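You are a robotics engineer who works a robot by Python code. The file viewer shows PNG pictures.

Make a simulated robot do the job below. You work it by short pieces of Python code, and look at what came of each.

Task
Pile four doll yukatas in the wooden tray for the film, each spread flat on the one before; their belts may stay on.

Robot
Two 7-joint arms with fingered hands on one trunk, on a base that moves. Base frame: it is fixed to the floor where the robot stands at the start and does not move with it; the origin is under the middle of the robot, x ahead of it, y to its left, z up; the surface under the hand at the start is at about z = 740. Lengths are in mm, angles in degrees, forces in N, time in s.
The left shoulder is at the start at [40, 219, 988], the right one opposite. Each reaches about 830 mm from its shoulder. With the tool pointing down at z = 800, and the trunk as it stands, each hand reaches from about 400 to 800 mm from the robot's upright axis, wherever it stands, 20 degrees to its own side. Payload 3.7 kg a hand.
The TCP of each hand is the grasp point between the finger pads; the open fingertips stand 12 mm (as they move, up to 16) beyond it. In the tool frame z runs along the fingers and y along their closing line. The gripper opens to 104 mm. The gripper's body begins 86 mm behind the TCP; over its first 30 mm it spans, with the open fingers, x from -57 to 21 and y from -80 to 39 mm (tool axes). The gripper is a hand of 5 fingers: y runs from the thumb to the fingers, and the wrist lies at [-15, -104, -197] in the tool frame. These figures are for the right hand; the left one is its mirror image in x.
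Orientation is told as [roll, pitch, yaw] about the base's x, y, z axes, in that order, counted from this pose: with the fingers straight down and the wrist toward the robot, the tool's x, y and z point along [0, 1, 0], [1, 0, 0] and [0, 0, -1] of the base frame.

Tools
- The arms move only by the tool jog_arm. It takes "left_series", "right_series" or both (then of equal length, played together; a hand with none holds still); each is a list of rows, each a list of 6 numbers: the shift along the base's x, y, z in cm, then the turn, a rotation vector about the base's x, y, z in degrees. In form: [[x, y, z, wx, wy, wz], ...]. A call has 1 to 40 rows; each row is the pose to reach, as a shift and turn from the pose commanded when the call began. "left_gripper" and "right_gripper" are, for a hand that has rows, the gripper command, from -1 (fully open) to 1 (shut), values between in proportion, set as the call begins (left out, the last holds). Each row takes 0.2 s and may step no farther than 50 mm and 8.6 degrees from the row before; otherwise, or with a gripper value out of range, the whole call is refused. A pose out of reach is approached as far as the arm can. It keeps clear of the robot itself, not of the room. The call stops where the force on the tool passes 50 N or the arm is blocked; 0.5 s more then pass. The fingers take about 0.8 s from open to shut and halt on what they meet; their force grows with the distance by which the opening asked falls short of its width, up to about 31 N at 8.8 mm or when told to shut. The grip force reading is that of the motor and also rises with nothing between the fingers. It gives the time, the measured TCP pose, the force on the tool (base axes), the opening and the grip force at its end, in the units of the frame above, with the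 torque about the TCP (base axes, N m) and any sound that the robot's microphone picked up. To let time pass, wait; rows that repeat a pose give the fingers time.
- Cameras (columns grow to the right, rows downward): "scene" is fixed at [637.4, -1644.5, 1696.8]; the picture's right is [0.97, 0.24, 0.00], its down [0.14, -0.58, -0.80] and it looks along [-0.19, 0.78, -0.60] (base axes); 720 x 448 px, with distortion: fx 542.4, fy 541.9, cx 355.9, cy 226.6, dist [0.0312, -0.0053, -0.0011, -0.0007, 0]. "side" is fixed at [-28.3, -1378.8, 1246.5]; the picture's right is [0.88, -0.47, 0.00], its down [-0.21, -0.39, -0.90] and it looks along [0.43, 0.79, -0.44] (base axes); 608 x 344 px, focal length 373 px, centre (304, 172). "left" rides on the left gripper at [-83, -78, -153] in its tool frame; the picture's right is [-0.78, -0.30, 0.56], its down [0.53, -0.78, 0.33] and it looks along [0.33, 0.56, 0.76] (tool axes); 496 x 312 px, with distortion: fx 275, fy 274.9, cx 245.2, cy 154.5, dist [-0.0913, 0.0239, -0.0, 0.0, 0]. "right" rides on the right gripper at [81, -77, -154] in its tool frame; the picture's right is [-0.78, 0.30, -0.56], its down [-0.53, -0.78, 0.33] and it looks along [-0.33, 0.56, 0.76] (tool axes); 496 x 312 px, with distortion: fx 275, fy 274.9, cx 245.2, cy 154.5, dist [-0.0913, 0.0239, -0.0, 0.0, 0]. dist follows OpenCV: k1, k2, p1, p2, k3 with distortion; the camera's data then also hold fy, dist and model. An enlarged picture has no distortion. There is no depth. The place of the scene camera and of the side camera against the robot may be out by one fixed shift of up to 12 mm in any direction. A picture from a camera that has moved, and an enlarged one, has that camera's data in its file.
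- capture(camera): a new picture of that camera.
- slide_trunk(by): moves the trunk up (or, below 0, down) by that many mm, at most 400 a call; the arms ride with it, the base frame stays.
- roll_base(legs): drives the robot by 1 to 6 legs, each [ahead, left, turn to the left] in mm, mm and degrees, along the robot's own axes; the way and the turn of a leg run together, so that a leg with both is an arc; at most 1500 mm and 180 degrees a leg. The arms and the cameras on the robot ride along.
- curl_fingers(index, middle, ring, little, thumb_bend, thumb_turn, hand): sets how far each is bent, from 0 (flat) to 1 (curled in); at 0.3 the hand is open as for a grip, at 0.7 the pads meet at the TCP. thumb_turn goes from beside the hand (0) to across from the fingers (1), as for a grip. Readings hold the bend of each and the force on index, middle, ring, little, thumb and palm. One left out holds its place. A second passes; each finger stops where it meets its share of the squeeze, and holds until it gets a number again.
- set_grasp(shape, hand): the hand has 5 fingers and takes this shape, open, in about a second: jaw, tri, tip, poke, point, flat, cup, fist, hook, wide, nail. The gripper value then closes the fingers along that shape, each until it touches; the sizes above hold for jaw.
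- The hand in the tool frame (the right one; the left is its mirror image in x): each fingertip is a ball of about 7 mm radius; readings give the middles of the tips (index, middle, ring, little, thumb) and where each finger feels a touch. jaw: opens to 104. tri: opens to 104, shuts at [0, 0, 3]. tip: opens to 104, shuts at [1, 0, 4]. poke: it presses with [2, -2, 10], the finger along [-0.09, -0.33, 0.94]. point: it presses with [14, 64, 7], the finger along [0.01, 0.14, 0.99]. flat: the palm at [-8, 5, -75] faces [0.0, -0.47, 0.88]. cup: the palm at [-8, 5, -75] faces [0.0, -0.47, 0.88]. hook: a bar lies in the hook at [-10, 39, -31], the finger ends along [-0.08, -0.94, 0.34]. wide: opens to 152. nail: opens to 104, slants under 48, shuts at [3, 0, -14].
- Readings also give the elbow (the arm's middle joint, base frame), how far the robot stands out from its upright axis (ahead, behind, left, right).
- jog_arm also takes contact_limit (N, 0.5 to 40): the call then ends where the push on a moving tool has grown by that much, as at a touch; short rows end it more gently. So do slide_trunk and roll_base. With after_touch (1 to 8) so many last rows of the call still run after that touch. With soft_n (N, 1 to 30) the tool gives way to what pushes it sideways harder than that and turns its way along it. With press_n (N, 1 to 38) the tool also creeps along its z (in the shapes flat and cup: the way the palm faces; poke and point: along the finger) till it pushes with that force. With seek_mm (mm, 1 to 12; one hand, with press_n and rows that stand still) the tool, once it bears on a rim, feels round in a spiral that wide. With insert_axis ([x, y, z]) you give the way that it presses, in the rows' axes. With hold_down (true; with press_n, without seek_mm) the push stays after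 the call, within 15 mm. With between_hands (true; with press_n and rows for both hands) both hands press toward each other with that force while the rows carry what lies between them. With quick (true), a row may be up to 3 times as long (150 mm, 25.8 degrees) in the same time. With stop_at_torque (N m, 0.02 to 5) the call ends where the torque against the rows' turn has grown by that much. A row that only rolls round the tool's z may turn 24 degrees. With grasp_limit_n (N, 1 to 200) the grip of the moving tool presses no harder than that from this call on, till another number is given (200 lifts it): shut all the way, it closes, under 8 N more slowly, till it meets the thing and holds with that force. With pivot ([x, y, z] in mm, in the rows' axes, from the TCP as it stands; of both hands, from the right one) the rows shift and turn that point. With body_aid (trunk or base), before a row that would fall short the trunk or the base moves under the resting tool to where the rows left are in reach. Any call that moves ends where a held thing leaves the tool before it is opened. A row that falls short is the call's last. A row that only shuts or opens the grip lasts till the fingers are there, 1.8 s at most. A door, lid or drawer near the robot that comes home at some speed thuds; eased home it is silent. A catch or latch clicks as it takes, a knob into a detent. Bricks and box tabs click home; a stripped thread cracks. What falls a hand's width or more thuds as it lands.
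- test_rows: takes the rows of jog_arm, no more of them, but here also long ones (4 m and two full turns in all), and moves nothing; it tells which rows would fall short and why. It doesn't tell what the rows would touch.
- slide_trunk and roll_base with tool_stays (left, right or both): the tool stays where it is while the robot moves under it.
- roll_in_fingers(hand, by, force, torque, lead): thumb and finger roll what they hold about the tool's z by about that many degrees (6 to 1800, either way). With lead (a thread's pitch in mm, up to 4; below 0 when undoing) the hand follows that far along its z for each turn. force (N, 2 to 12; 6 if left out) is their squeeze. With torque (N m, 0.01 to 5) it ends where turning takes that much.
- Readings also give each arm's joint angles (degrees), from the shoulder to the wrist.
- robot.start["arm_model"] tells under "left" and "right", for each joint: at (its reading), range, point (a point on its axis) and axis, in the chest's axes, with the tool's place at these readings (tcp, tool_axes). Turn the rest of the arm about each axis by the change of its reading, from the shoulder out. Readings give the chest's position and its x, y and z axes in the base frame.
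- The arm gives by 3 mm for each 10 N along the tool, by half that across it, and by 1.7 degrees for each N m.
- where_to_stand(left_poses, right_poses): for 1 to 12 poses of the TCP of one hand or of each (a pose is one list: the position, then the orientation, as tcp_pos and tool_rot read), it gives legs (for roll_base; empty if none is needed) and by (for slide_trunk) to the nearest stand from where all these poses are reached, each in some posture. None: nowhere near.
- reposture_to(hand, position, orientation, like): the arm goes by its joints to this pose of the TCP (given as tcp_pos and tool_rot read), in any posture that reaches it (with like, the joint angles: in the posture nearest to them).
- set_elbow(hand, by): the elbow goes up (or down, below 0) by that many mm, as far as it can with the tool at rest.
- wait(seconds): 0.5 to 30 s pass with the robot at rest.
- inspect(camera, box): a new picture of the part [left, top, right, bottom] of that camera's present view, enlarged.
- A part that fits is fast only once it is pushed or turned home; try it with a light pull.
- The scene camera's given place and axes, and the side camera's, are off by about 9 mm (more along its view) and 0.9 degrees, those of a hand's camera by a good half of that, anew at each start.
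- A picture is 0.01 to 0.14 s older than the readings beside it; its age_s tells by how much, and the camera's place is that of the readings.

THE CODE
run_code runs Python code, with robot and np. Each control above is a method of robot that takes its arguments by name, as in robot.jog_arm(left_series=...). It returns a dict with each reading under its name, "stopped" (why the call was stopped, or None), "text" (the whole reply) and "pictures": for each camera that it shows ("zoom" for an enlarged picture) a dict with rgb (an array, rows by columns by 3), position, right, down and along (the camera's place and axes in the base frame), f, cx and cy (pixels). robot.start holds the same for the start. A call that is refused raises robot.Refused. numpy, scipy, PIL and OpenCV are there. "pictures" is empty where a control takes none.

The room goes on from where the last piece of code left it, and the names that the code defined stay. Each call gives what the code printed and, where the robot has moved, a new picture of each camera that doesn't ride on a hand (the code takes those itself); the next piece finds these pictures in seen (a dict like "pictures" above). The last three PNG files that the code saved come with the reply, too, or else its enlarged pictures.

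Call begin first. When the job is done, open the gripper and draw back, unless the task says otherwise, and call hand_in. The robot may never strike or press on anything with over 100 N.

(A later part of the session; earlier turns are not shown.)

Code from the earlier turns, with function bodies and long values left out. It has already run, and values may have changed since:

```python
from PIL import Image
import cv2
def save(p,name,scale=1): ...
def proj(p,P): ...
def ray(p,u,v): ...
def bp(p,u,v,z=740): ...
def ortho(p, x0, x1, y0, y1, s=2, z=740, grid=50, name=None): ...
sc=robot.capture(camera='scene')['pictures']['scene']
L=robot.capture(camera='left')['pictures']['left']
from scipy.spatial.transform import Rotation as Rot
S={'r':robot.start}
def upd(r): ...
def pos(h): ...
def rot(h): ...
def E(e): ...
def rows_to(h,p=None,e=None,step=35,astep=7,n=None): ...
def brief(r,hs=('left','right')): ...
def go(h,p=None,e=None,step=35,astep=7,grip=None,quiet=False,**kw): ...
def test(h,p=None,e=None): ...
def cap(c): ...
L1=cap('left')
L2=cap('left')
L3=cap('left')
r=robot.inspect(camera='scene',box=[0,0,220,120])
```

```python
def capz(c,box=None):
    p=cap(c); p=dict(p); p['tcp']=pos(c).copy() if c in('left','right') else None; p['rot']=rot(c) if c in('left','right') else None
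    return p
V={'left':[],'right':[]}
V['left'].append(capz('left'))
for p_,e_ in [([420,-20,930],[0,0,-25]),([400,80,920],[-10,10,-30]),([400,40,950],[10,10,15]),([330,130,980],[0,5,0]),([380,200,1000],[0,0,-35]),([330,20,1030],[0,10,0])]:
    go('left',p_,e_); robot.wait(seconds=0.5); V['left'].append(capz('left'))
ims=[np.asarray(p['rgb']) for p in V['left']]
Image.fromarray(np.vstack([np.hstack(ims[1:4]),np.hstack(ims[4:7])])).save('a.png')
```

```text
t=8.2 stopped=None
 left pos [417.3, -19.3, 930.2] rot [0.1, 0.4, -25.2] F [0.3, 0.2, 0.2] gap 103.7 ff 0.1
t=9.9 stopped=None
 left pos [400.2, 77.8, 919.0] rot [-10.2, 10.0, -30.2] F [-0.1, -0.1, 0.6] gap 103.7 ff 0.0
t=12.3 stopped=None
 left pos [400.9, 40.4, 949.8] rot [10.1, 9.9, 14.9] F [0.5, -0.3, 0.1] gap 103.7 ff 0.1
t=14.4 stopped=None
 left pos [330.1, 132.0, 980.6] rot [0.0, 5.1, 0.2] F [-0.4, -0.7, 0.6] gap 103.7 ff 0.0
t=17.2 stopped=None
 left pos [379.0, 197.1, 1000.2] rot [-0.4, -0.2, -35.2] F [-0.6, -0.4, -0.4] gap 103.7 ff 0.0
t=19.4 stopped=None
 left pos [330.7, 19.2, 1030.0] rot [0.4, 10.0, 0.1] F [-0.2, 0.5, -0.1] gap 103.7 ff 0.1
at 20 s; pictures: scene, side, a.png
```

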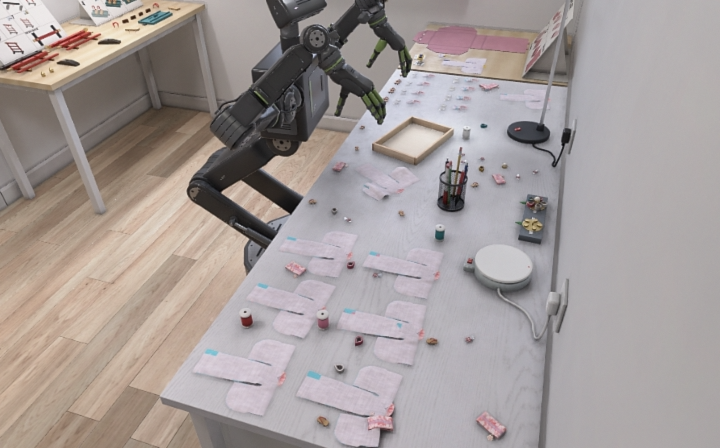

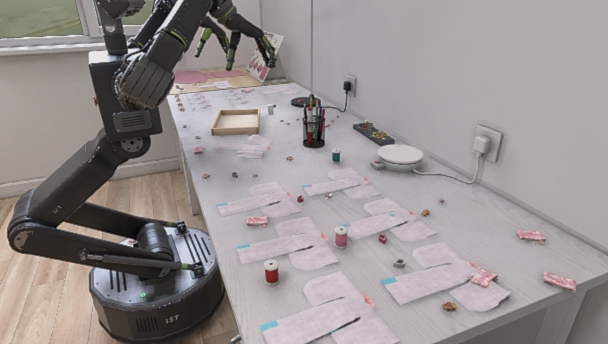

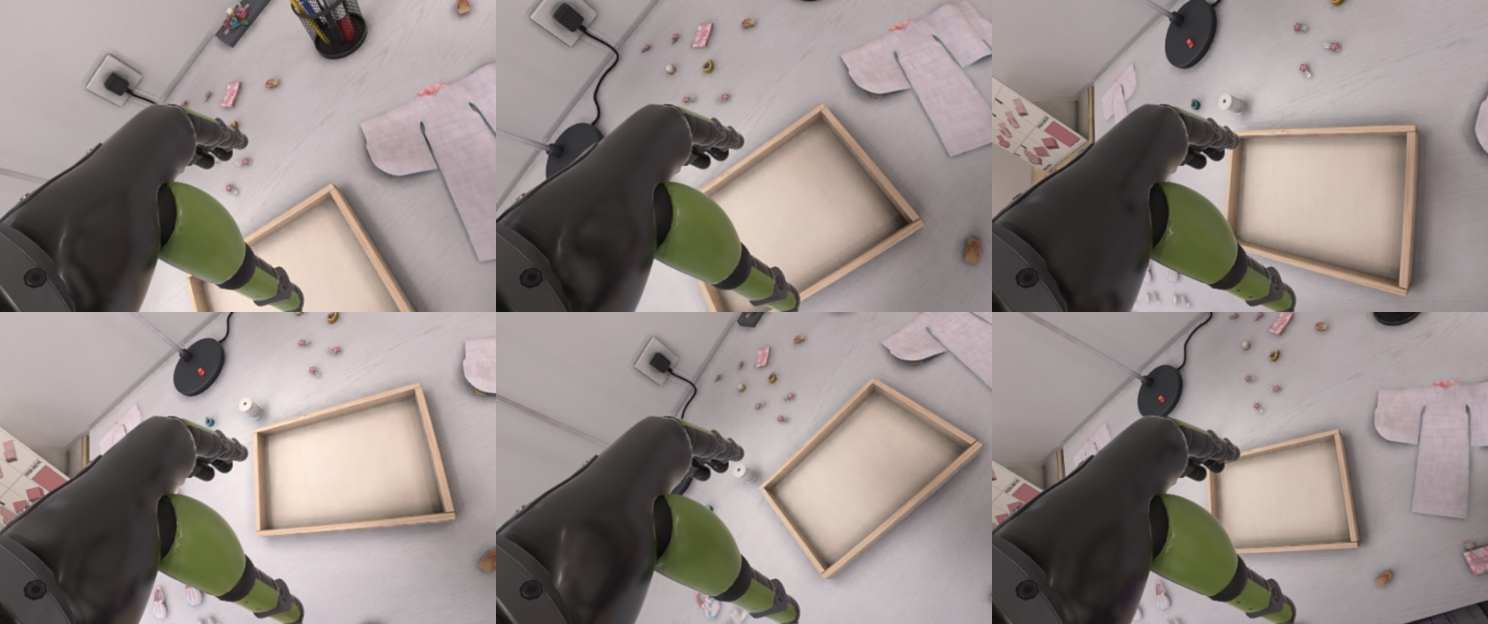

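```python
go('left',[380,330,1020],[0,0,0])
for p_,e_ in [([330,-250,1000],[0,5,0]),([340,-120,960],[0,10,0]),([380,-130,940],[10,10,30]),([340,0,1000],[0,5,0]),([400,-40,950],[0,0,25]),([380,-200,950],[-10,10,-15])]:
    print(test('right',p_,e_)[:60])
    go('right',p_,e_); robot.wait(seconds=0.5); V['right'].append(capz('right'))
ims=[np.asarray(p['rgb']) for p in V['right']]
Image.fromarray(np.vstack([np.hstack(ims[0:3]),np.hstack(ims[3:6])])).save('a.png')
print(S['r']['right_joint angles'],S['r']['right_elbow'])
```

```text
t=22.2 stopped=None
 left pos [377.8, 333.1, 1019.0] rot [-0.1, 0.3, -0.1] F [1.0, -0.3, -0.9] gap 103.7 ff 0.0
every row is in reach
right fingertips at the last pose, as 
t=24.0 stopped=None
 right pos [331.1, -249.7, 999.9] rot [0.0, 5.1, 0.1] F [-0.7, 0.3, -1.6] gap 103.6 ff 0.1
every row is in reach
right fingertips at the last pose, as 
t=25.9 stopped=None
 right pos [338.8, -120.1, 959.7] rot [0.0, 10.0, 0.0] F [-0.1, 0.7, 0.7] gap 103.6 ff 0.1
every row is in reach
right fingertips at the last pose, as 
t=28.4 stopped=None
 right pos [380.2, -129.3, 939.5] rot [10.0, 10.2, 29.5] F [-0.9, 0.6, 1.4] gap 103.6 ff 0.1
right hand would fall short: row 4, 5 (row 4: joint 2 at its
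t=31.0 stopped=None
 right pos [355.9, -45.3, 978.7] rot [3.1, 7.4, 10.4] F [0.0, -0.2, -1.0] gap 103.6 ff 0.2
every row is in reach
right fingertips at the last pose, as 
t=32.6 stopped=None
 right pos [399.5, -41.7, 948.9] rot [-0.1, 0.1, 25.2] F [-0.2, -0.6, 0.0] gap 103.6 ff 0.1
every row is in reach
right fingertips at the last pose, as 
t=35.2 stopped=None
 right pos [379.2, -199.2, 950.9] rot [-9.7, 9.8, -15.2] F [-0.6, -0.6, -0.3] gap 103.6 ff 0.1
[-41.9, 134.3, 71.3, 121.8, -81.5, 94.2, -99.5] [203.0, -432.0, 1159.8]
at 36 s; pictures: scene, side, a.png
```

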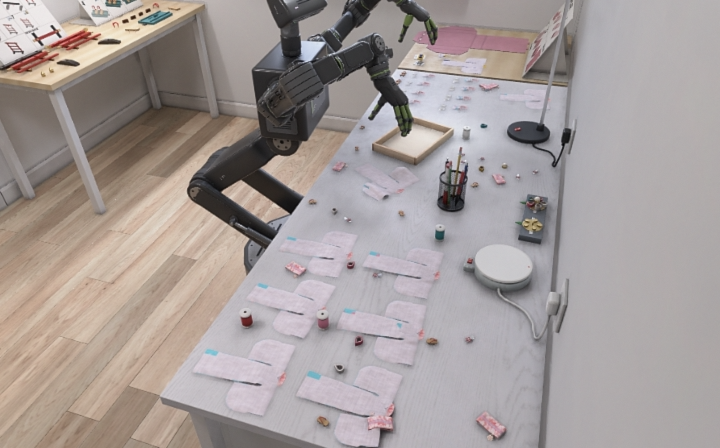

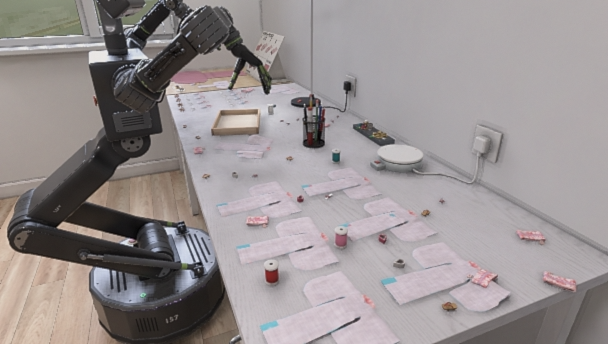

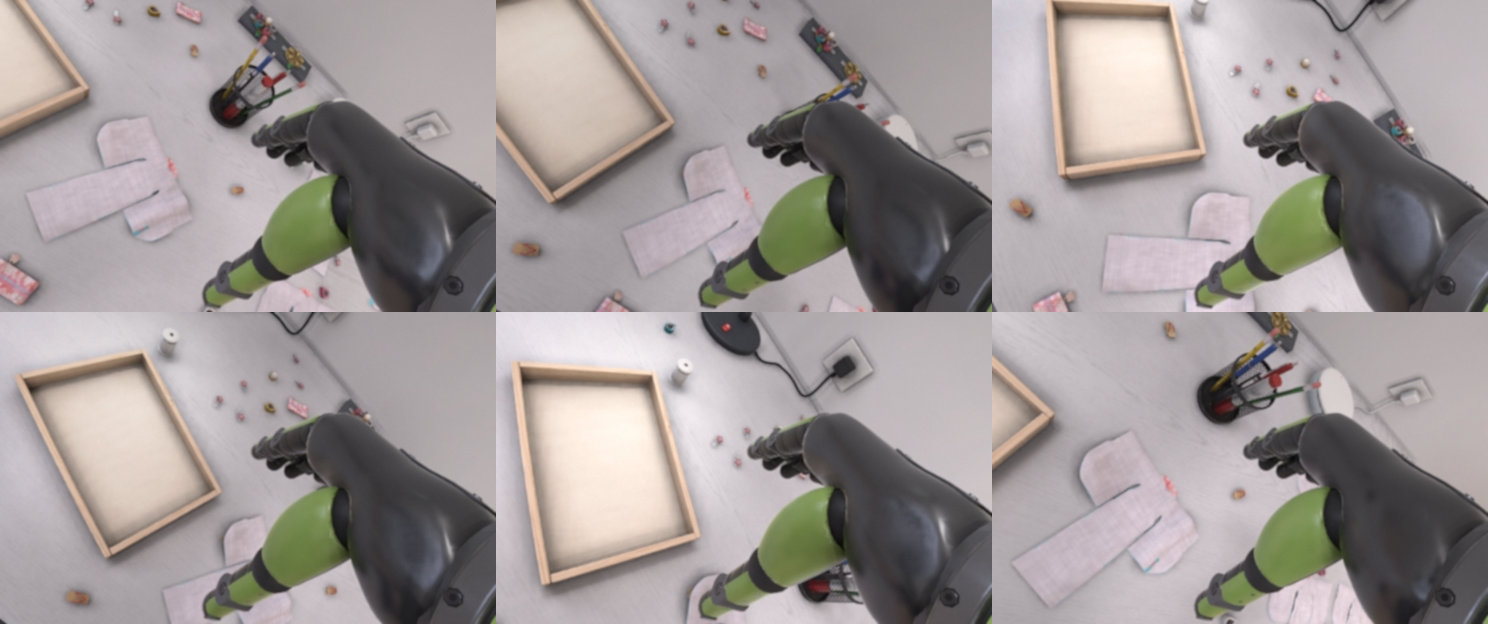

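```python
from scipy.optimize import least_squares
CAL={'left':np.zeros(6),'right':np.zeros(6),'scene':np.zeros(6),'side':np.zeros(6)}
def corr(p,c):
    # c: 3 shift in camera axes (mm), 3 rotvec in camera axes (deg)
    M=np.array([p['right'],p['down'],p['along']],float).T
    U,_,Vt=np.linalg.svd(M); M=U@Vt
    M2=M@Rot.from_rotvec(c[3:],degrees=True).as_matrix()
    q=dict(p); q['position']=np.asarray(p['position'])+M@c[:3]; q['right'],q['down'],q['along']=M2.T
    return q
FE={'T1':[441,-68,772],'T2':[283,-3,772],'T3':[380,228,772],'T4':[537,163,772],
'Y1':[468,-161,742],'Y2':[286,-95,742],'Y3':[248,-145,742],'S1':[405,-193,743],'S2':[373,-236,744],'Co':[418,-236,743],
'F1':[588,25,748],'F2':[592,-24,748],'F3':[658,10,748],'Sp':[590,152,780],'K':[644,-158,748],'Go':[658,-57,750],'K2':[445,-356,748],'K3':[226,-15,748],'Ob':[715,-106,748]}
def patch(p,c,hw,s=3):
    g=np.arange(-hw,hw+1e-6,1/s); Y,X=np.meshgrid(c[1]-g,c[0]-g)
    uv=proj(p,np.stack([X,Y,np.full_like(X,c[2])],-1)).astype(np.float32)
    H,W=p['rgb'].shape[:2]
    m=len(g)//2; ok=8<uv[m,m,0]<W-8 and 8<uv[m,m,1]<H-8
    return cv2.remap(np.asarray(p['rgb']).astype(np.uint8),uv[...,0],uv[...,1],cv2.INTER_CUBIC,borderMode=cv2.BORDER_REPLICATE),ok
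views=[('left',p) for p in V['left']]+[('right',p) for p in V['right']]
def sheet(names,fn):
    rows=[]
    for k in names:
        row=[]
        for h,p in views:
            im,ok=patch(corr(p,CAL[h]),FE[k],20,s=2.5); im=im.copy()
            if not ok: im[:]=0
            m=im.shape[0]//2; cv2.drawMarker(im,(m,m),(0,255,0),cv2.MARKER_CROSS,8,1); cv2.putText(im,k,(1,10),0,0.4,(0,0,255),1)
            row.append(im)
        rows.append(np.hstack(row))
    Image.fromarray(np.vstack(rows)).save(fn)
ks=list(FE); sheet(ks[:10],'a.png'); sheet(ks[10:],'b.png')
```

```text
at 36 s; pictures: a.png, b.png
```

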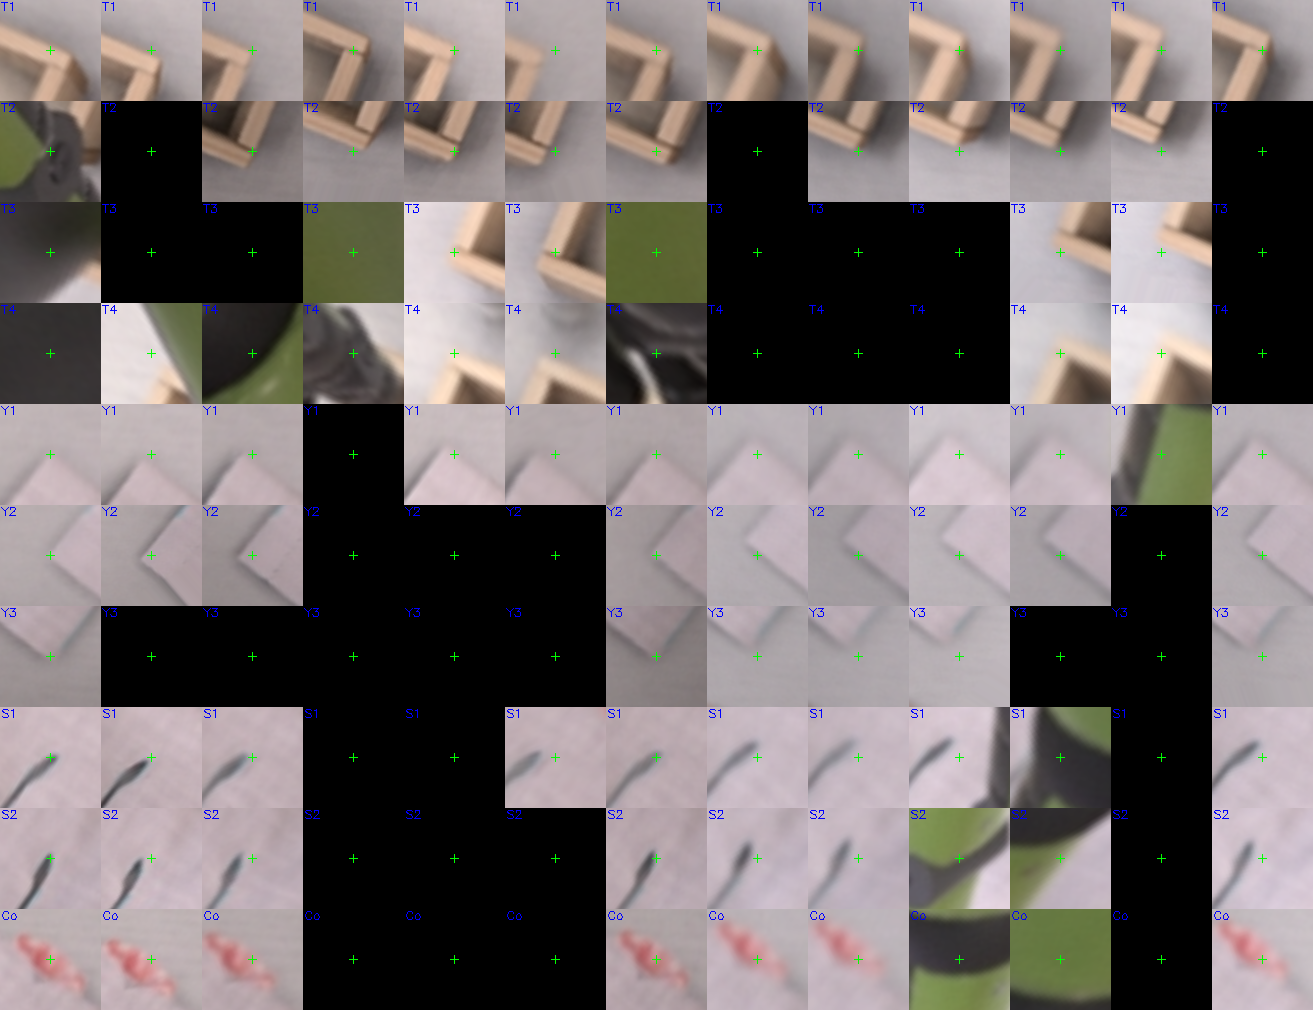

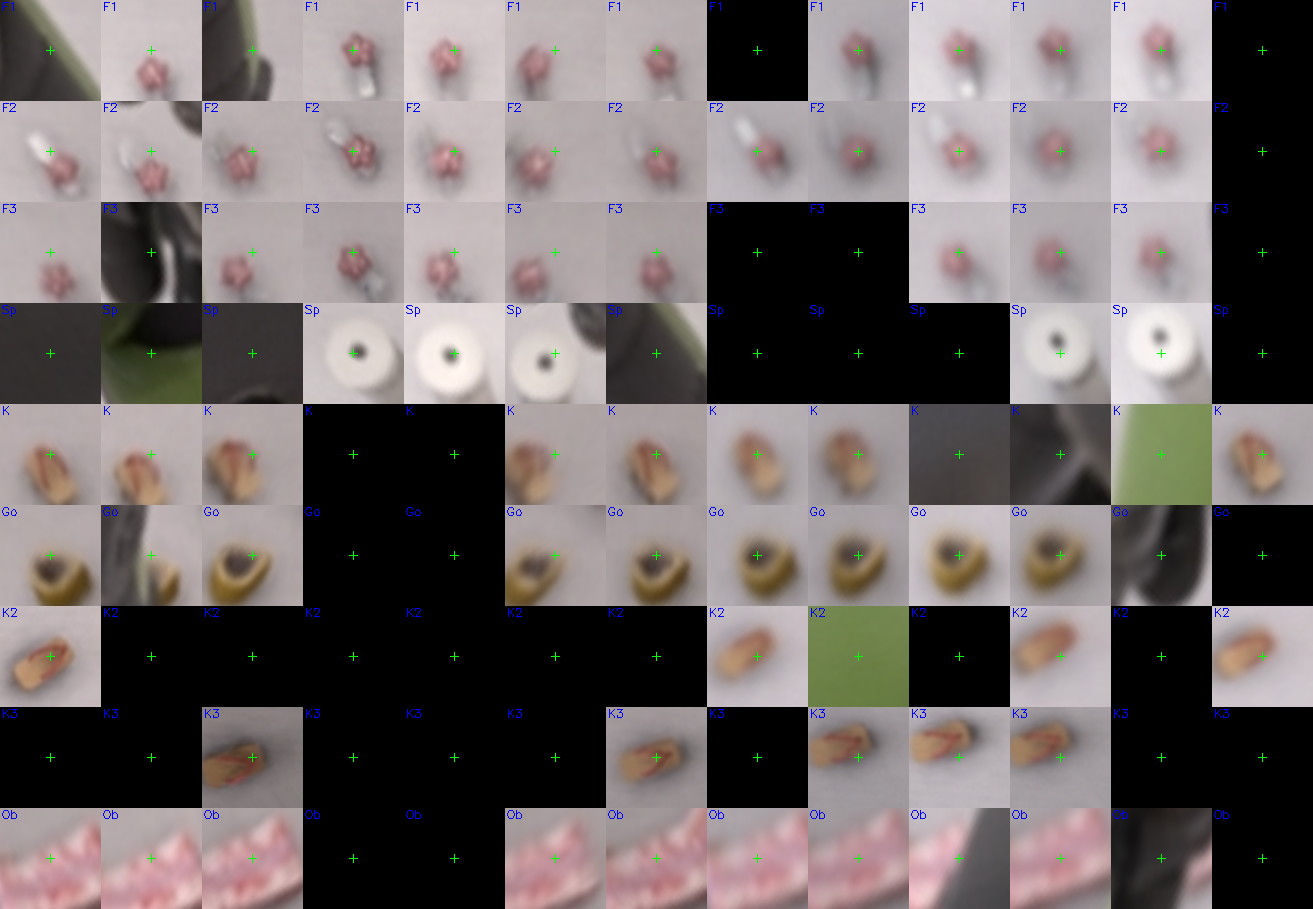

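```python
# reference view and offset in sheet pixels (du,dv) of the feature from the cross
REF={'T1':(4,(1,-6)),'T2':(4,(-1,9)),'T3':(4,(0,9)),'T4':(4,(-4,4)),'Y1':(0,(0,-2)),'Y2':(0,(1,1)),'Y3':(0,(0,1)),'S1':(0,(6,-1)),'S2':(0,(0,-3)),'Co':(0,(0,2)),
'F1':(4,(-8,7)),'F2':(4,(-8,10)),'F3':(4,(-12,17)),'Sp':(4,(-4,2)),'K':(0,(0,18)),'Go':(0,(0,15)),'K2':(0,(-7,8)),'K3':(6,(-6,3))}
obs=[]
for k,(iv,(du,dv)) in REF.items():
    c=np.array(FE[k],float)+[-dv/2.5,-du/2.5,0]
    tp,_=patch(views[iv][1],c,11)
    for j,(h,p) in enumerate(views):
        im,ok=patch(p,c,26)
        if not ok: continue
        a=cv2.GaussianBlur(im.astype(np.float32),(0,0),2); b=cv2.GaussianBlur(tp.astype(np.float32),(0,0),2)
        m=cv2.matchTemplate(a,b,cv2.TM_CCOEFF_NORMED); _,mx,_,loc=cv2.minMaxLoc(m)
        if mx<0.8 or min(loc)==0 or max(loc)==m.shape[0]-1: continue
        o=(m.shape[0]-1)/2
        P=c+[-(loc[1]-o)/3,-(loc[0]-o)/3,0]
        obs.append((k,j,proj(p,P)))
names=list(REF); print(len(obs))
def res(x):
    cal={'left':x[:6],'right':x[6:12]}; P=x[12:].reshape(-1,3)
    cp=[corr(p,cal[h]) for h,p in views]
    r=[proj(cp[j],P[names.index(k)])-uv for k,j,uv in obs]
    return np.r_[np.concatenate(r),x[:3]/6,x[3:6]/0.6,x[6:9]/6,x[9:12]/0.6]
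x0=np.r_[np.zeros(12),np.array([FE[k] for k in names],float).ravel()]
sol=least_squares(res,x0,loss='soft_l1',f_scale=0.7)
print(np.round(sol.x[:12],2)); rr=res(sol.x)[:-12].reshape(-1,2); print('rms',np.sqrt((rr**2).sum(1)).mean(), 'before',np.abs(res(x0)).mean())
for k,P in zip(names,sol.x[12:].reshape(-1,3)): print(k,np.round(P,1),sum(o[0]==k for o in obs))
CAL['left']=sol.x[:6];CAL['right']=sol.x[6:12]
PT=dict(zip(names,sol.x[12:].reshape(-1,3)))
for a,b in [('T1','T2'),('T2','T3'),('T3','T4'),('T4','T1'),('Y2','Y3')]: print(a,b,np.linalg.norm(PT[a]-PT[b]))
for k in names: FE[k]=PT[k]
sheet(names[:10],'a.png')
```

```text
130
[-8.28 -1.26  2.39  0.27  0.11  0.68  0.16  0.74 -2.84  0.17 -0.25  0.4 ]
rms 0.510660100942804 before 2.103051340244819
T1 [451.1 -67.8 764. ] 9
T2 [283.2   1.7 764.3] 9
T3 [385.4 236.5 766.6] 4
T4 [547.2 170.  766. ] 4
Y1 [ 475.4 -155.9  739.6] 11
Y2 [290.8 -87.  740.7] 9
Y3 [ 252.6 -136.6  741.4] 6
S1 [ 411.3 -189.6  739.5] 9
S2 [ 379.4 -230.7  740.9] 7
Co [ 422.9 -231.2  739.8] 7
F1 [601.2  29.5 735.3] 9
F2 [604.3 -21.8 734. ] 10
F3 [667.   15.2 738.1] 9
Sp [597.7 156.5 779.7] 5
K [ 650.9 -154.8  740.6] 6
Go [666.8 -51.9 743.6] 7
K2 [ 448.4 -352.3  740.8] 4
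K3 [228.4  -2.8 740.2] 5
T1 T2 181.76684391281836
T2 T3 256.08401004399093
T3 T4 174.91956310088202
T4 T1 256.52965024580635
Y2 Y3 62.618005007420855
at 36 s; pictures: a.png
```

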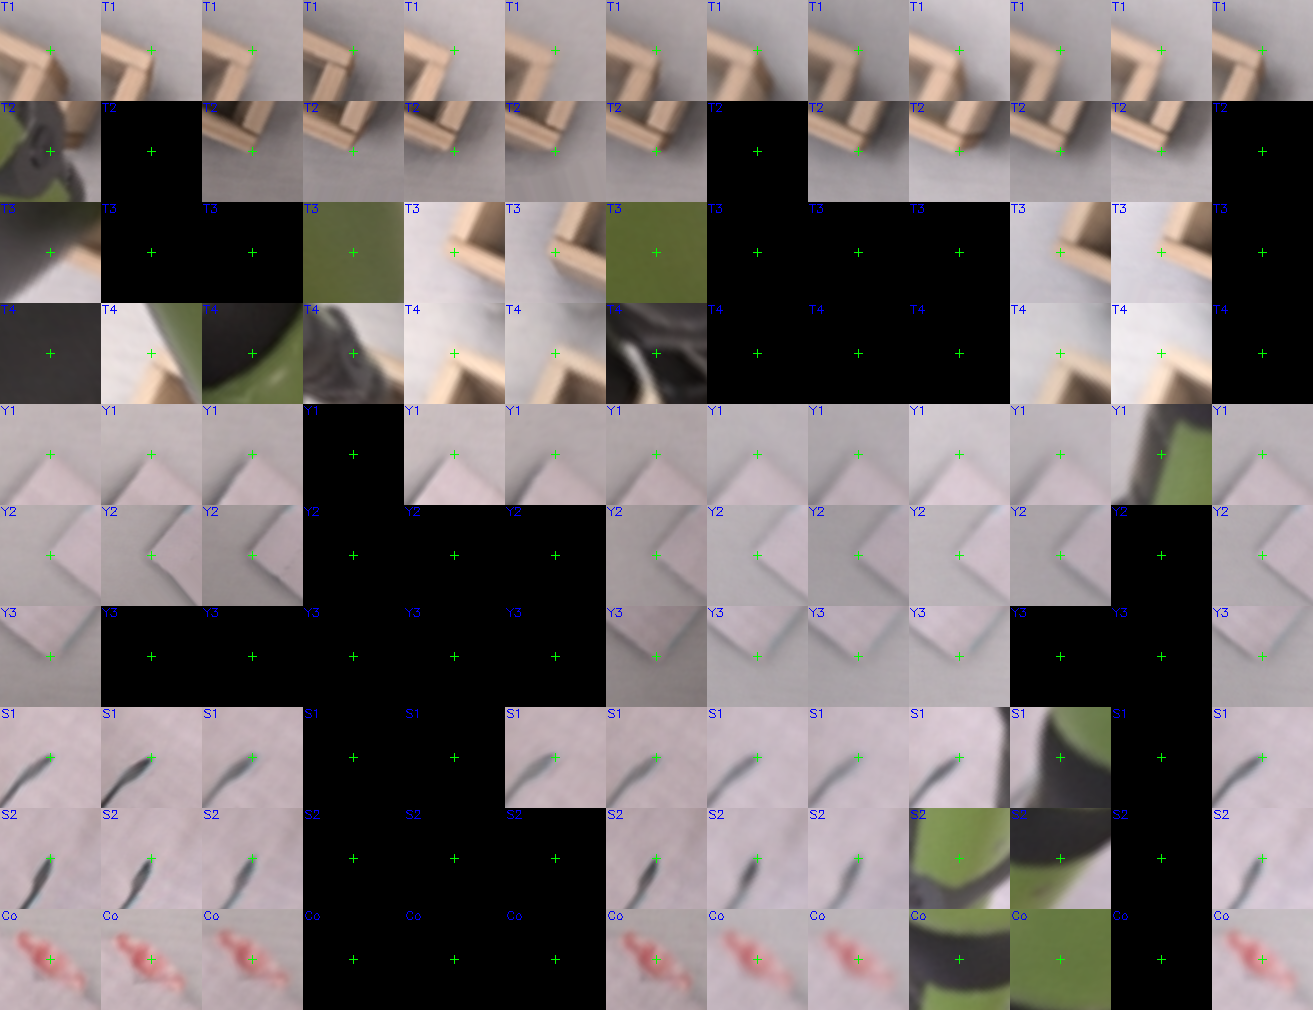

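```python
go('right',[420,-280,980],[0,0,0])
r=upd(robot.roll_base(legs=[[-150,0,0]])); print(r['text'])
r=upd(robot.slide_trunk(by=120)); brief(r)
go('left',pos('left')+[120,-80,-20],[0,-45,0])
p=corr(cap('left'),CAL['left']); save(p,'a.png',2)
```

```text
t=36.9 stopped=None
 right pos [421.1, -280.3, 981.1] rot [-0.4, 0.0, 0.0] F [0.5, 1.0, -0.6] gap 103.6 ff 0.1
t: 38.7
left_tcp_pos: [226.1, 334.3, 1018.7]
left_tool_rot: [-0.1, -0.2, -0.2]
left_contact_force: [-0.5, 0.0, 0.0]
left_ft_torque: [0.0, -0.01, 0.0]
left_finger_gap: 103.7
left_finger_force: 0.0
left_shape: jaw
left_bend: [0.3, 0.3, 0.3, 0.3, 0.3, 0.97]
left_finger forces: [0.0, 0.0, 0.0, 0.0, 0.0, 0.0]
left_fingertips: [[-6.2, 57.4, 3.1], [10.9, 58.9, 4.5], [29.0, 59.5, 0.3], [42.7, 56.8, -18.5], [0.2, -60.1, 2.0]]
left_joint angles: [129.9, 76.9, -85.1, 117.5, 94.2, -96.3, 40.7]
left_elbow: [-41.0, 526.6, 1051.5]
right_tcp_pos: [267.6, -280.5, 981.7]
right_tool_rot: [-0.1, -0.3, 0.0]
right_contact_force: [-0.5, -0.2, 0.4]
right_ft_torque: [-0.02, -0.02, 0.0]
right_finger_gap: 103.6
right_finger_force: 0.2
right_shape: jaw
right_bend: [0.3, 0.3, 0.3, 0.3, 0.3, 0.97]
right_finger forces: [0.1, 0.0, 0.0, 0.0, 0.1, 0.0]
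right_fingertips: [[5.9, 58.7, 3.2], [-11.1, 58.6, 3.7], [-27.3, 58.7, -0.1], [-43.1, 56.9, -19.2], [-0.1, -59.4, 1.1]]
right_joint angles: [-40.9, 111.7, 73.0, 119.5, -89.2, 82.7, -129.5]
right_elbow: [-17.4, -508.2, 1086.4]
trunk travel left (down, up): [-225.0, 246.0]
robot x, y, heading: [-153.7, 1.7, 0.0]
stands out: [495.0, 429.0, 591.0, 577.0]
chest position: [-152.7, 0.6, 987.9]
chest axes: [[1.0, 0.0, 0.0007], [0.0, 1.0, -0.0002], [-0.0007, 0.0002, 1.0]]
t=40.8 stopped=None
 left pos [227.4, 334.2, 1137.3] rot [-0.1, -0.1, -0.2] F [0.4, 0.8, 0.7] gap 103.7 ff 0.1
 right pos [268.8, -280.6, 1099.7] rot [-0.1, -0.2, 0.0] F [0.5, -0.2, -0.5] gap 103.6 ff 0.1
t=43.1 stopped=None
 left pos [347.0, 252.7, 1116.9] rot [0.2, -45.1, 0.0] F [-0.3, 0.5, 0.4] gap 103.7 ff 0.1
at 43 s; pictures: scene, side, a.png
```

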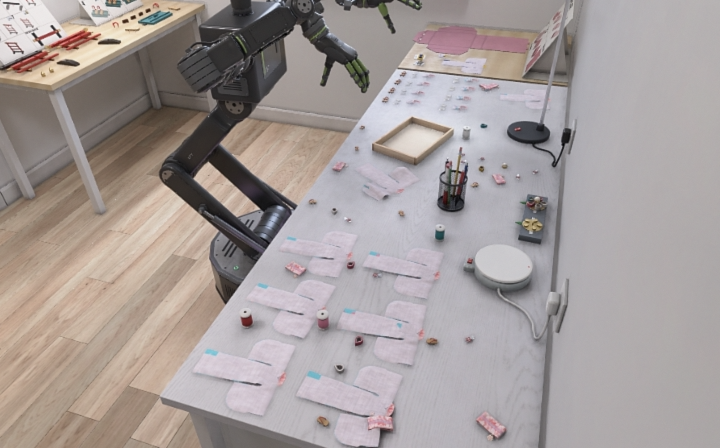

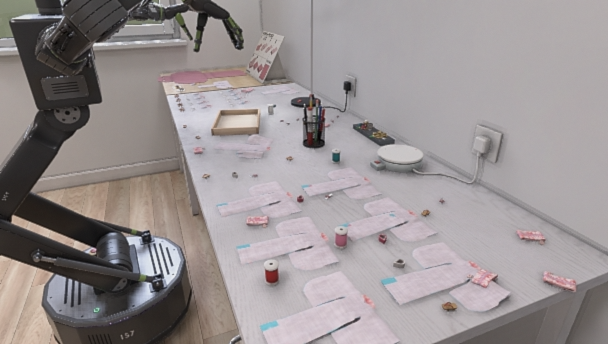

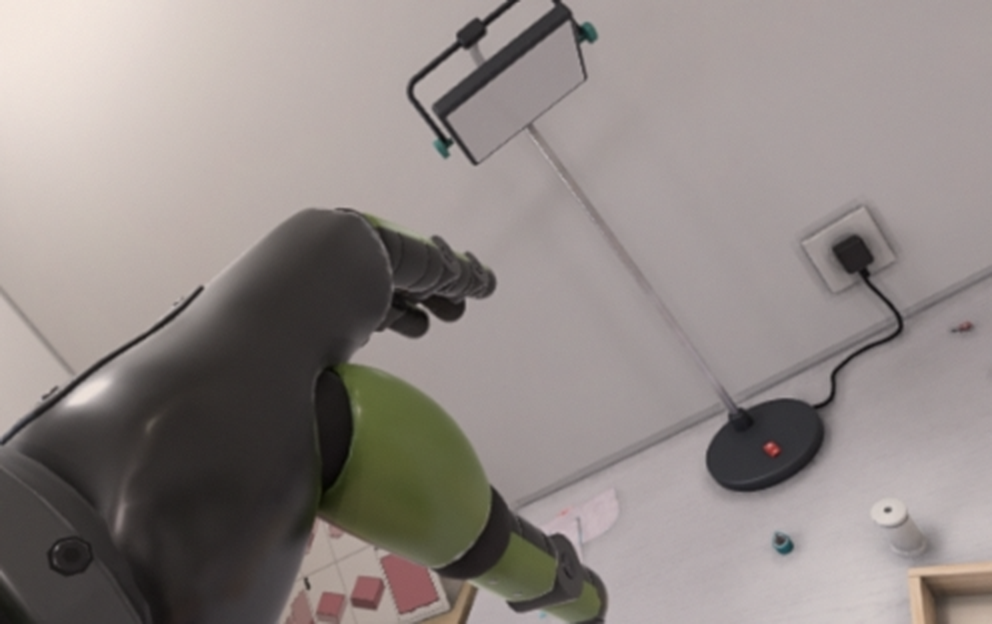

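```python
go('left',[300,200,1020],[0,0,0])
go('right',[300,-200,1020],[0,0,0])
r=upd(robot.roll_base(legs=[[-60,-650,0]])); brief(r); print(r['robot x, y, heading'])
def look(h):
    p=corr(cap(h),CAL[h]); return p
go('left',[330,-470,980],[0,5,0])
A1=look('left'); save(A1,'a.png',2); ortho(A1,200,700,-900,-350,s=1.8,z=739,name='b.png');
A2=look('right'); ortho(A2,100,700,-1150,-450,s=1.5,z=739,name='c.png');
```

```text
t=45.0 stopped=None
 left pos [301.7, 200.5, 1020.6] rot [-0.1, 0.1, 0.1] F [-1.1, -1.6, 0.0] gap 103.7 ff 0.1
t=46.8 stopped=None
 right pos [300.0, -199.5, 1022.5] rot [-0.1, -0.2, 0.0] F [-0.2, -0.4, -0.1] gap 103.6 ff 0.1
t=50.8 stopped=None
 left pos [241.3, -459.0, 1020.1] rot [-0.2, 0.0, 0.3] F [0.6, 0.6, -0.4] gap 103.7 ff 0.1
 right pos [243.7, -858.7, 1023.3] rot [-0.2, -0.3, 0.3] F [0.1, 0.3, 0.3] gap 103.6 ff 0.2
[-211.5, -662.8, 0.1]
t=51.9 stopped=None
 left pos [331.9, -471.9, 980.4] rot [0.2, 5.1, 0.2] F [0.9, -0.9, 0.7] gap 103.7 ff 0.0
at 52 s; pictures: scene, side, a.png, b.png, c.png
```

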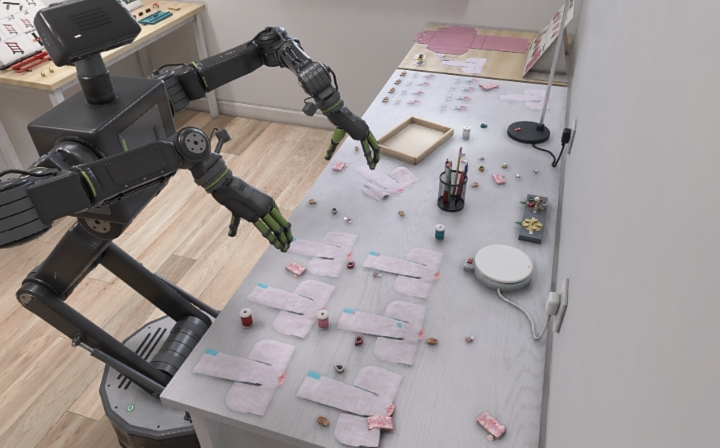

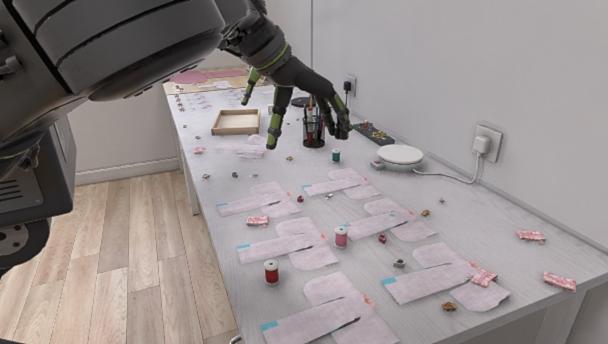

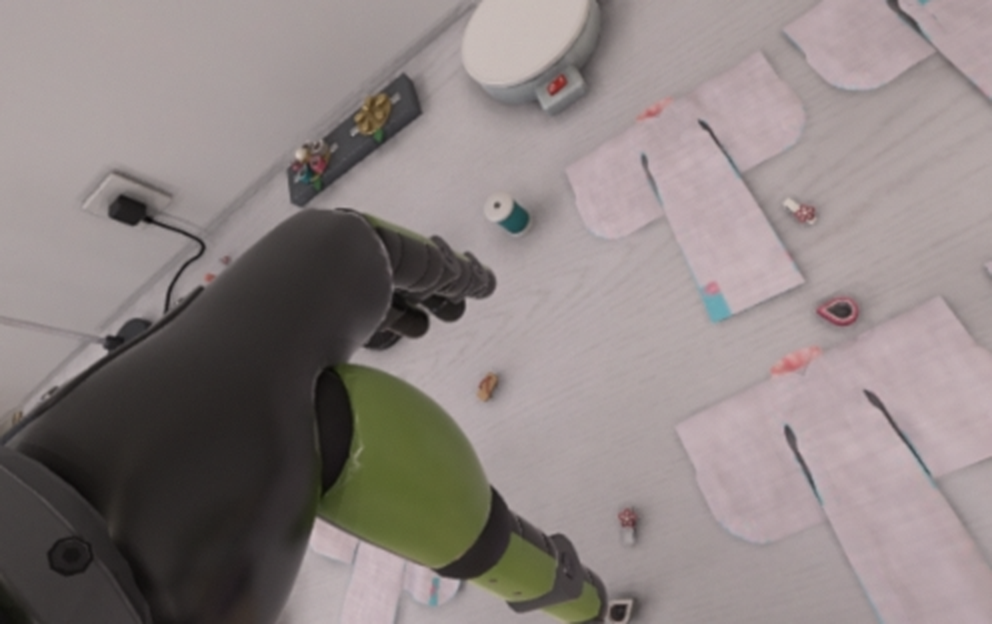

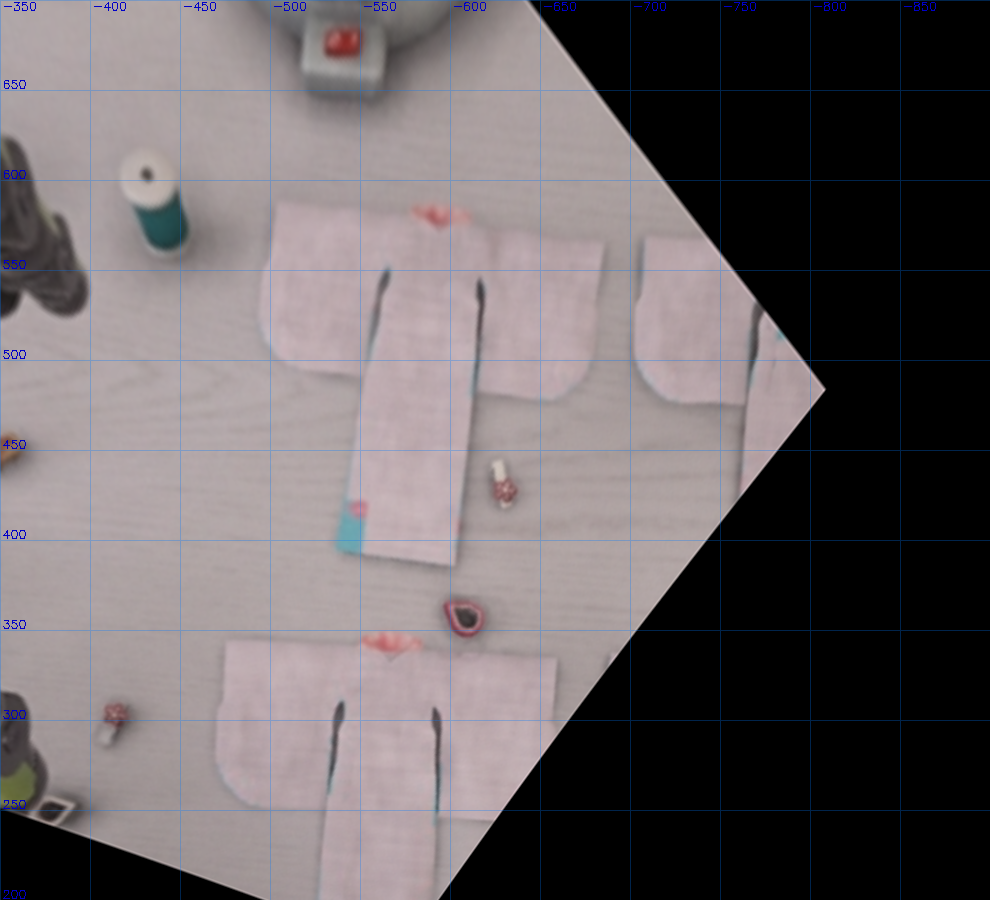

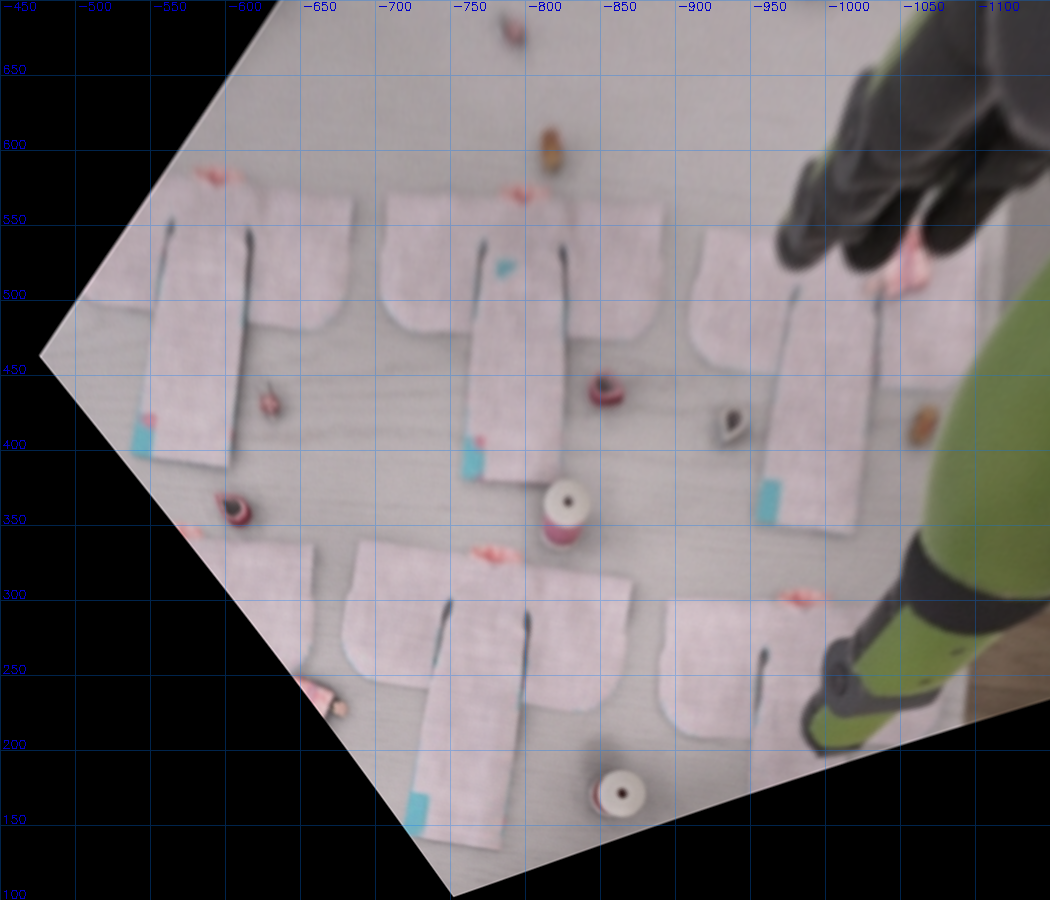

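```python
half=[(0,0),(91,0),(91,-33),(93,-36),(93,-58)]+[(61+32*np.cos(a),-58-32*np.sin(a)) for a in np.radians([22,45,67,90])]+[(31,-90),(33,-188),(0,-188)]
YK=np.array(half+[(-u,v) for u,v in half[::-1]])
m=np.zeros((220,220),np.uint8); cv2.fillPoly(m,[np.round(YK*[1,-1]+[110,10]).astype(np.int32)],1)
pv,pu=np.nonzero(m[::2,::2]); pts=np.c_[pu*2-110,-(pv*2-10)].astype(float); print('area',len(pts)*4,'centroid',pts.mean(0))
for a in range(0,91,10):
    c,s=np.cos(np.radians(a)),np.sin(np.radians(a)); q=pts@np.array([[c,s],[-s,c]])
    def best(x,w):
        os=np.arange(x.min()-40+w/2,x.max()+40-w/2+1) if x.max()-x.min()+80>w else [0.5*(x.min()+x.max())]
        e=[(np.maximum(np.abs(x-o)-w/2,0)>0).sum() for o in os]; o=os[int(np.argmin(e))]; return o
    ox=best(q[:,0],160); oy=best(q[:,1],240)
    out=np.maximum(np.abs(q[:,0]-ox)-80,np.abs(q[:,1]-oy)-120)
    print(a,'outside %.1f%%'%(100*(out>0).mean()),'max %.0f'%out.max(),'span %.0f x %.0f'%(np.ptp(q[:,0]),np.ptp(q[:,1])))
ortho(corr(V['left'][4],CAL['left']),260,570,-90,260,s=3,z=765,name='a.png');
```

```text
area 22860 centroid [  0.         -70.96867892]
0 outside 7.5% max 14 span 184 x 188
10 outside 7.4% max 19 span 191 x 206
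20 outside 5.9% max 19 span 194 x 218
30 outside 5.8% max 26 span 200 x 224
40 outside 7.3% max 28 span 214 x 222
50 outside 9.5% max 32 span 222 x 214
60 outside 11.2% max 34 span 224 x 200
70 outside 11.8% max 37 span 218 x 194
80 outside 10.9% max 35 span 206 x 191
90 outside 8.1% max 28 span 188 x 184
at 52 s; pictures: a.png
```

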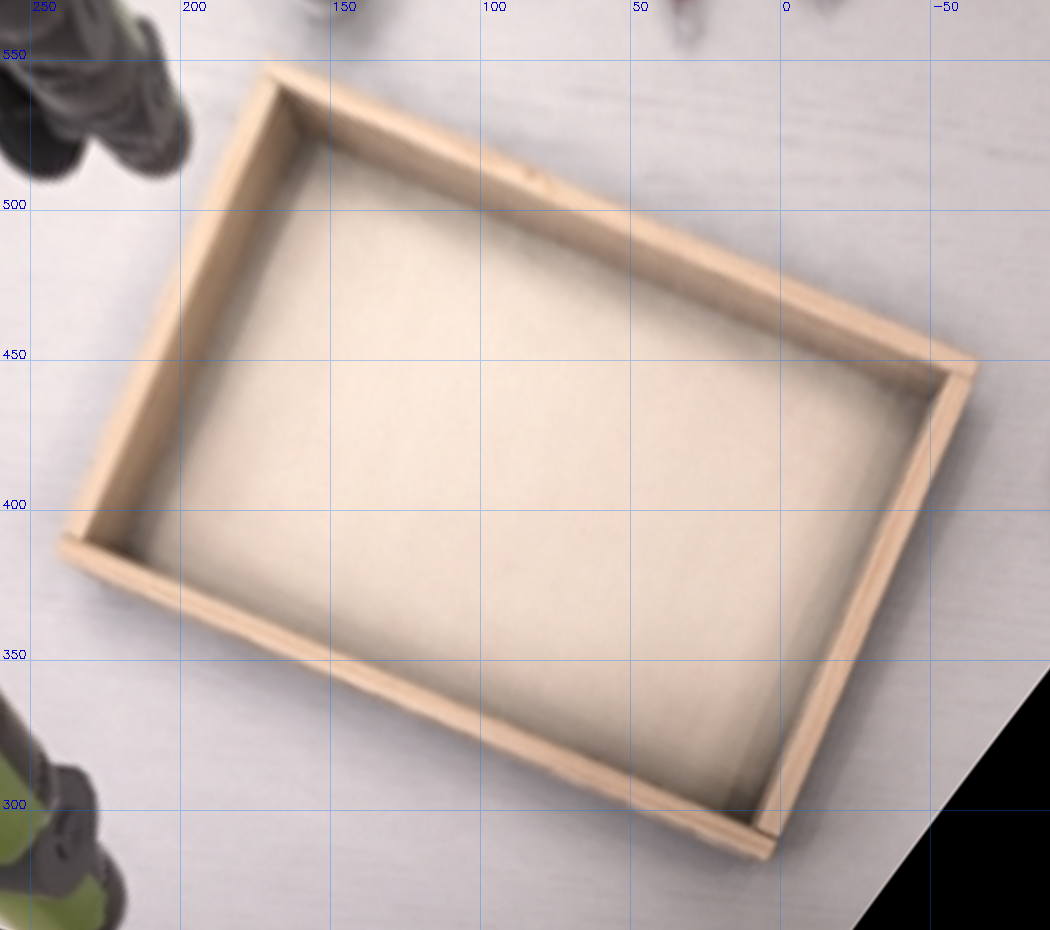

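```python
def grip(h,g,n=1,**kw):
    r=upd(robot.jog_arm(**{h+'_series':[[0]*6]*n,h+'_gripper':g},**kw)); return r
go('right',[330,-830,950],[0,0,0])
ims=[]
for sh in ['tip','tri','jaw']:
    r=upd(robot.set_grasp(shape=sh,hand='right'))
    for g in [0.0,0.4,1]:
        r=grip('right',g); print(sh,g,r['right_finger_gap'],r['right_finger_force'],r['right_fingertips'],r['right_bend'])
        if g>0.2:
            z=robot.inspect(camera='side',box=[220,60,420,220])['pictures']['zoom']; ims.append(np.asarray(z['rgb']))
    grip('right',-1)
Image.fromarray(np.vstack([np.hstack(ims[0::2]),np.hstack(ims[1::2])])).save('a.png')
```

```text
t=53.2 stopped=None
 right pos [330.6, -830.3, 950.6] rot [-0.2, 0.1, -0.2] F [0.8, 0.3, -0.1] gap 103.6 ff 0.1
tip 0.0 51.3 0.1 [[-0.4, 33.3, 3.7], [-8.8, -4.0, -46.6], [-25.4, -6.8, -56.5], [-36.9, -7.5, -61.1], [0.0, -33.8, 2.4]] [0.5, 0.93, 0.95, 0.96, 0.51, 1.0]
tip 0.4 26.8 0.0 [[0.6, 18.0, 2.6], [-8.4, -4.1, -47.5], [-25.4, -6.8, -56.5], [-36.6, -8.3, -62.8], [-0.2, -19.0, 1.6]] [0.62, 0.94, 0.96, 0.97, 0.6, 1.0]
tip 1 0.0 30.9 [[1.9, 2.7, 4.2], [-9.0, -3.5, -50.5], [-24.8, -7.5, -57.8], [-36.2, -7.7, -64.2], [-0.3, -4.3, 2.3]] [0.7, 0.95, 0.97, 0.98, 0.7, 1.0]
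tri 0.0 50.6 0.0 [[7.9, 32.7, 3.8], [-8.9, 32.6, 3.8], [-25.1, -6.6, -56.4], [-37.0, -8.4, -62.3], [0.1, -33.7, 2.5]] [0.5, 0.5, 0.95, 0.96, 0.52, 1.0]
tri 0.4 31.0 0.0 [[9.3, 23.7, 4.3], [-9.1, 22.0, 3.8], [-25.8, -6.7, -54.5], [-36.2, -8.0, -61.8], [0.1, -22.8, 2.6]] [0.58, 0.58, 0.95, 0.96, 0.58, 1.0]
tri 1 0.0 30.8 [[8.9, 2.0, 3.5], [-8.9, 3.5, 3.7], [-24.8, -7.0, -55.8], [-36.2, -8.0, -61.8], [0.1, -4.0, 2.1]] [0.7, 0.71, 0.95, 0.96, 0.7, 1.0]
jaw 0.0 50.9 0.1 [[5.6, 33.1, 3.3], [-10.4, 32.7, 4.5], [-26.8, 33.9, -0.1], [-42.9, 35.4, -11.8], [-0.4, -33.5, 3.0]] [0.5, 0.5, 0.5, 0.5, 0.51, 1.0]
jaw 0.4 30.3 0.1 [[6.5, 22.6, 4.2], [-10.8, 22.3, 4.2], [-27.1, 22.3, -0.3], [-42.9, 24.9, -11.7], [0.6, -22.4, 2.4]] [0.59, 0.58, 0.58, 0.58, 0.58, 1.0]
jaw 1 0.2 30.6 [[6.1, 5.9, 3.7], [-10.6, 2.1, 3.1], [-27.0, 4.0, 0.6], [-43.4, 6.0, -11.9], [-0.2, -2.2, 1.9]] [0.7, 0.71, 0.71, 0.71, 0.7, 1.0]
at 82 s; pictures: scene, side, a.png
```

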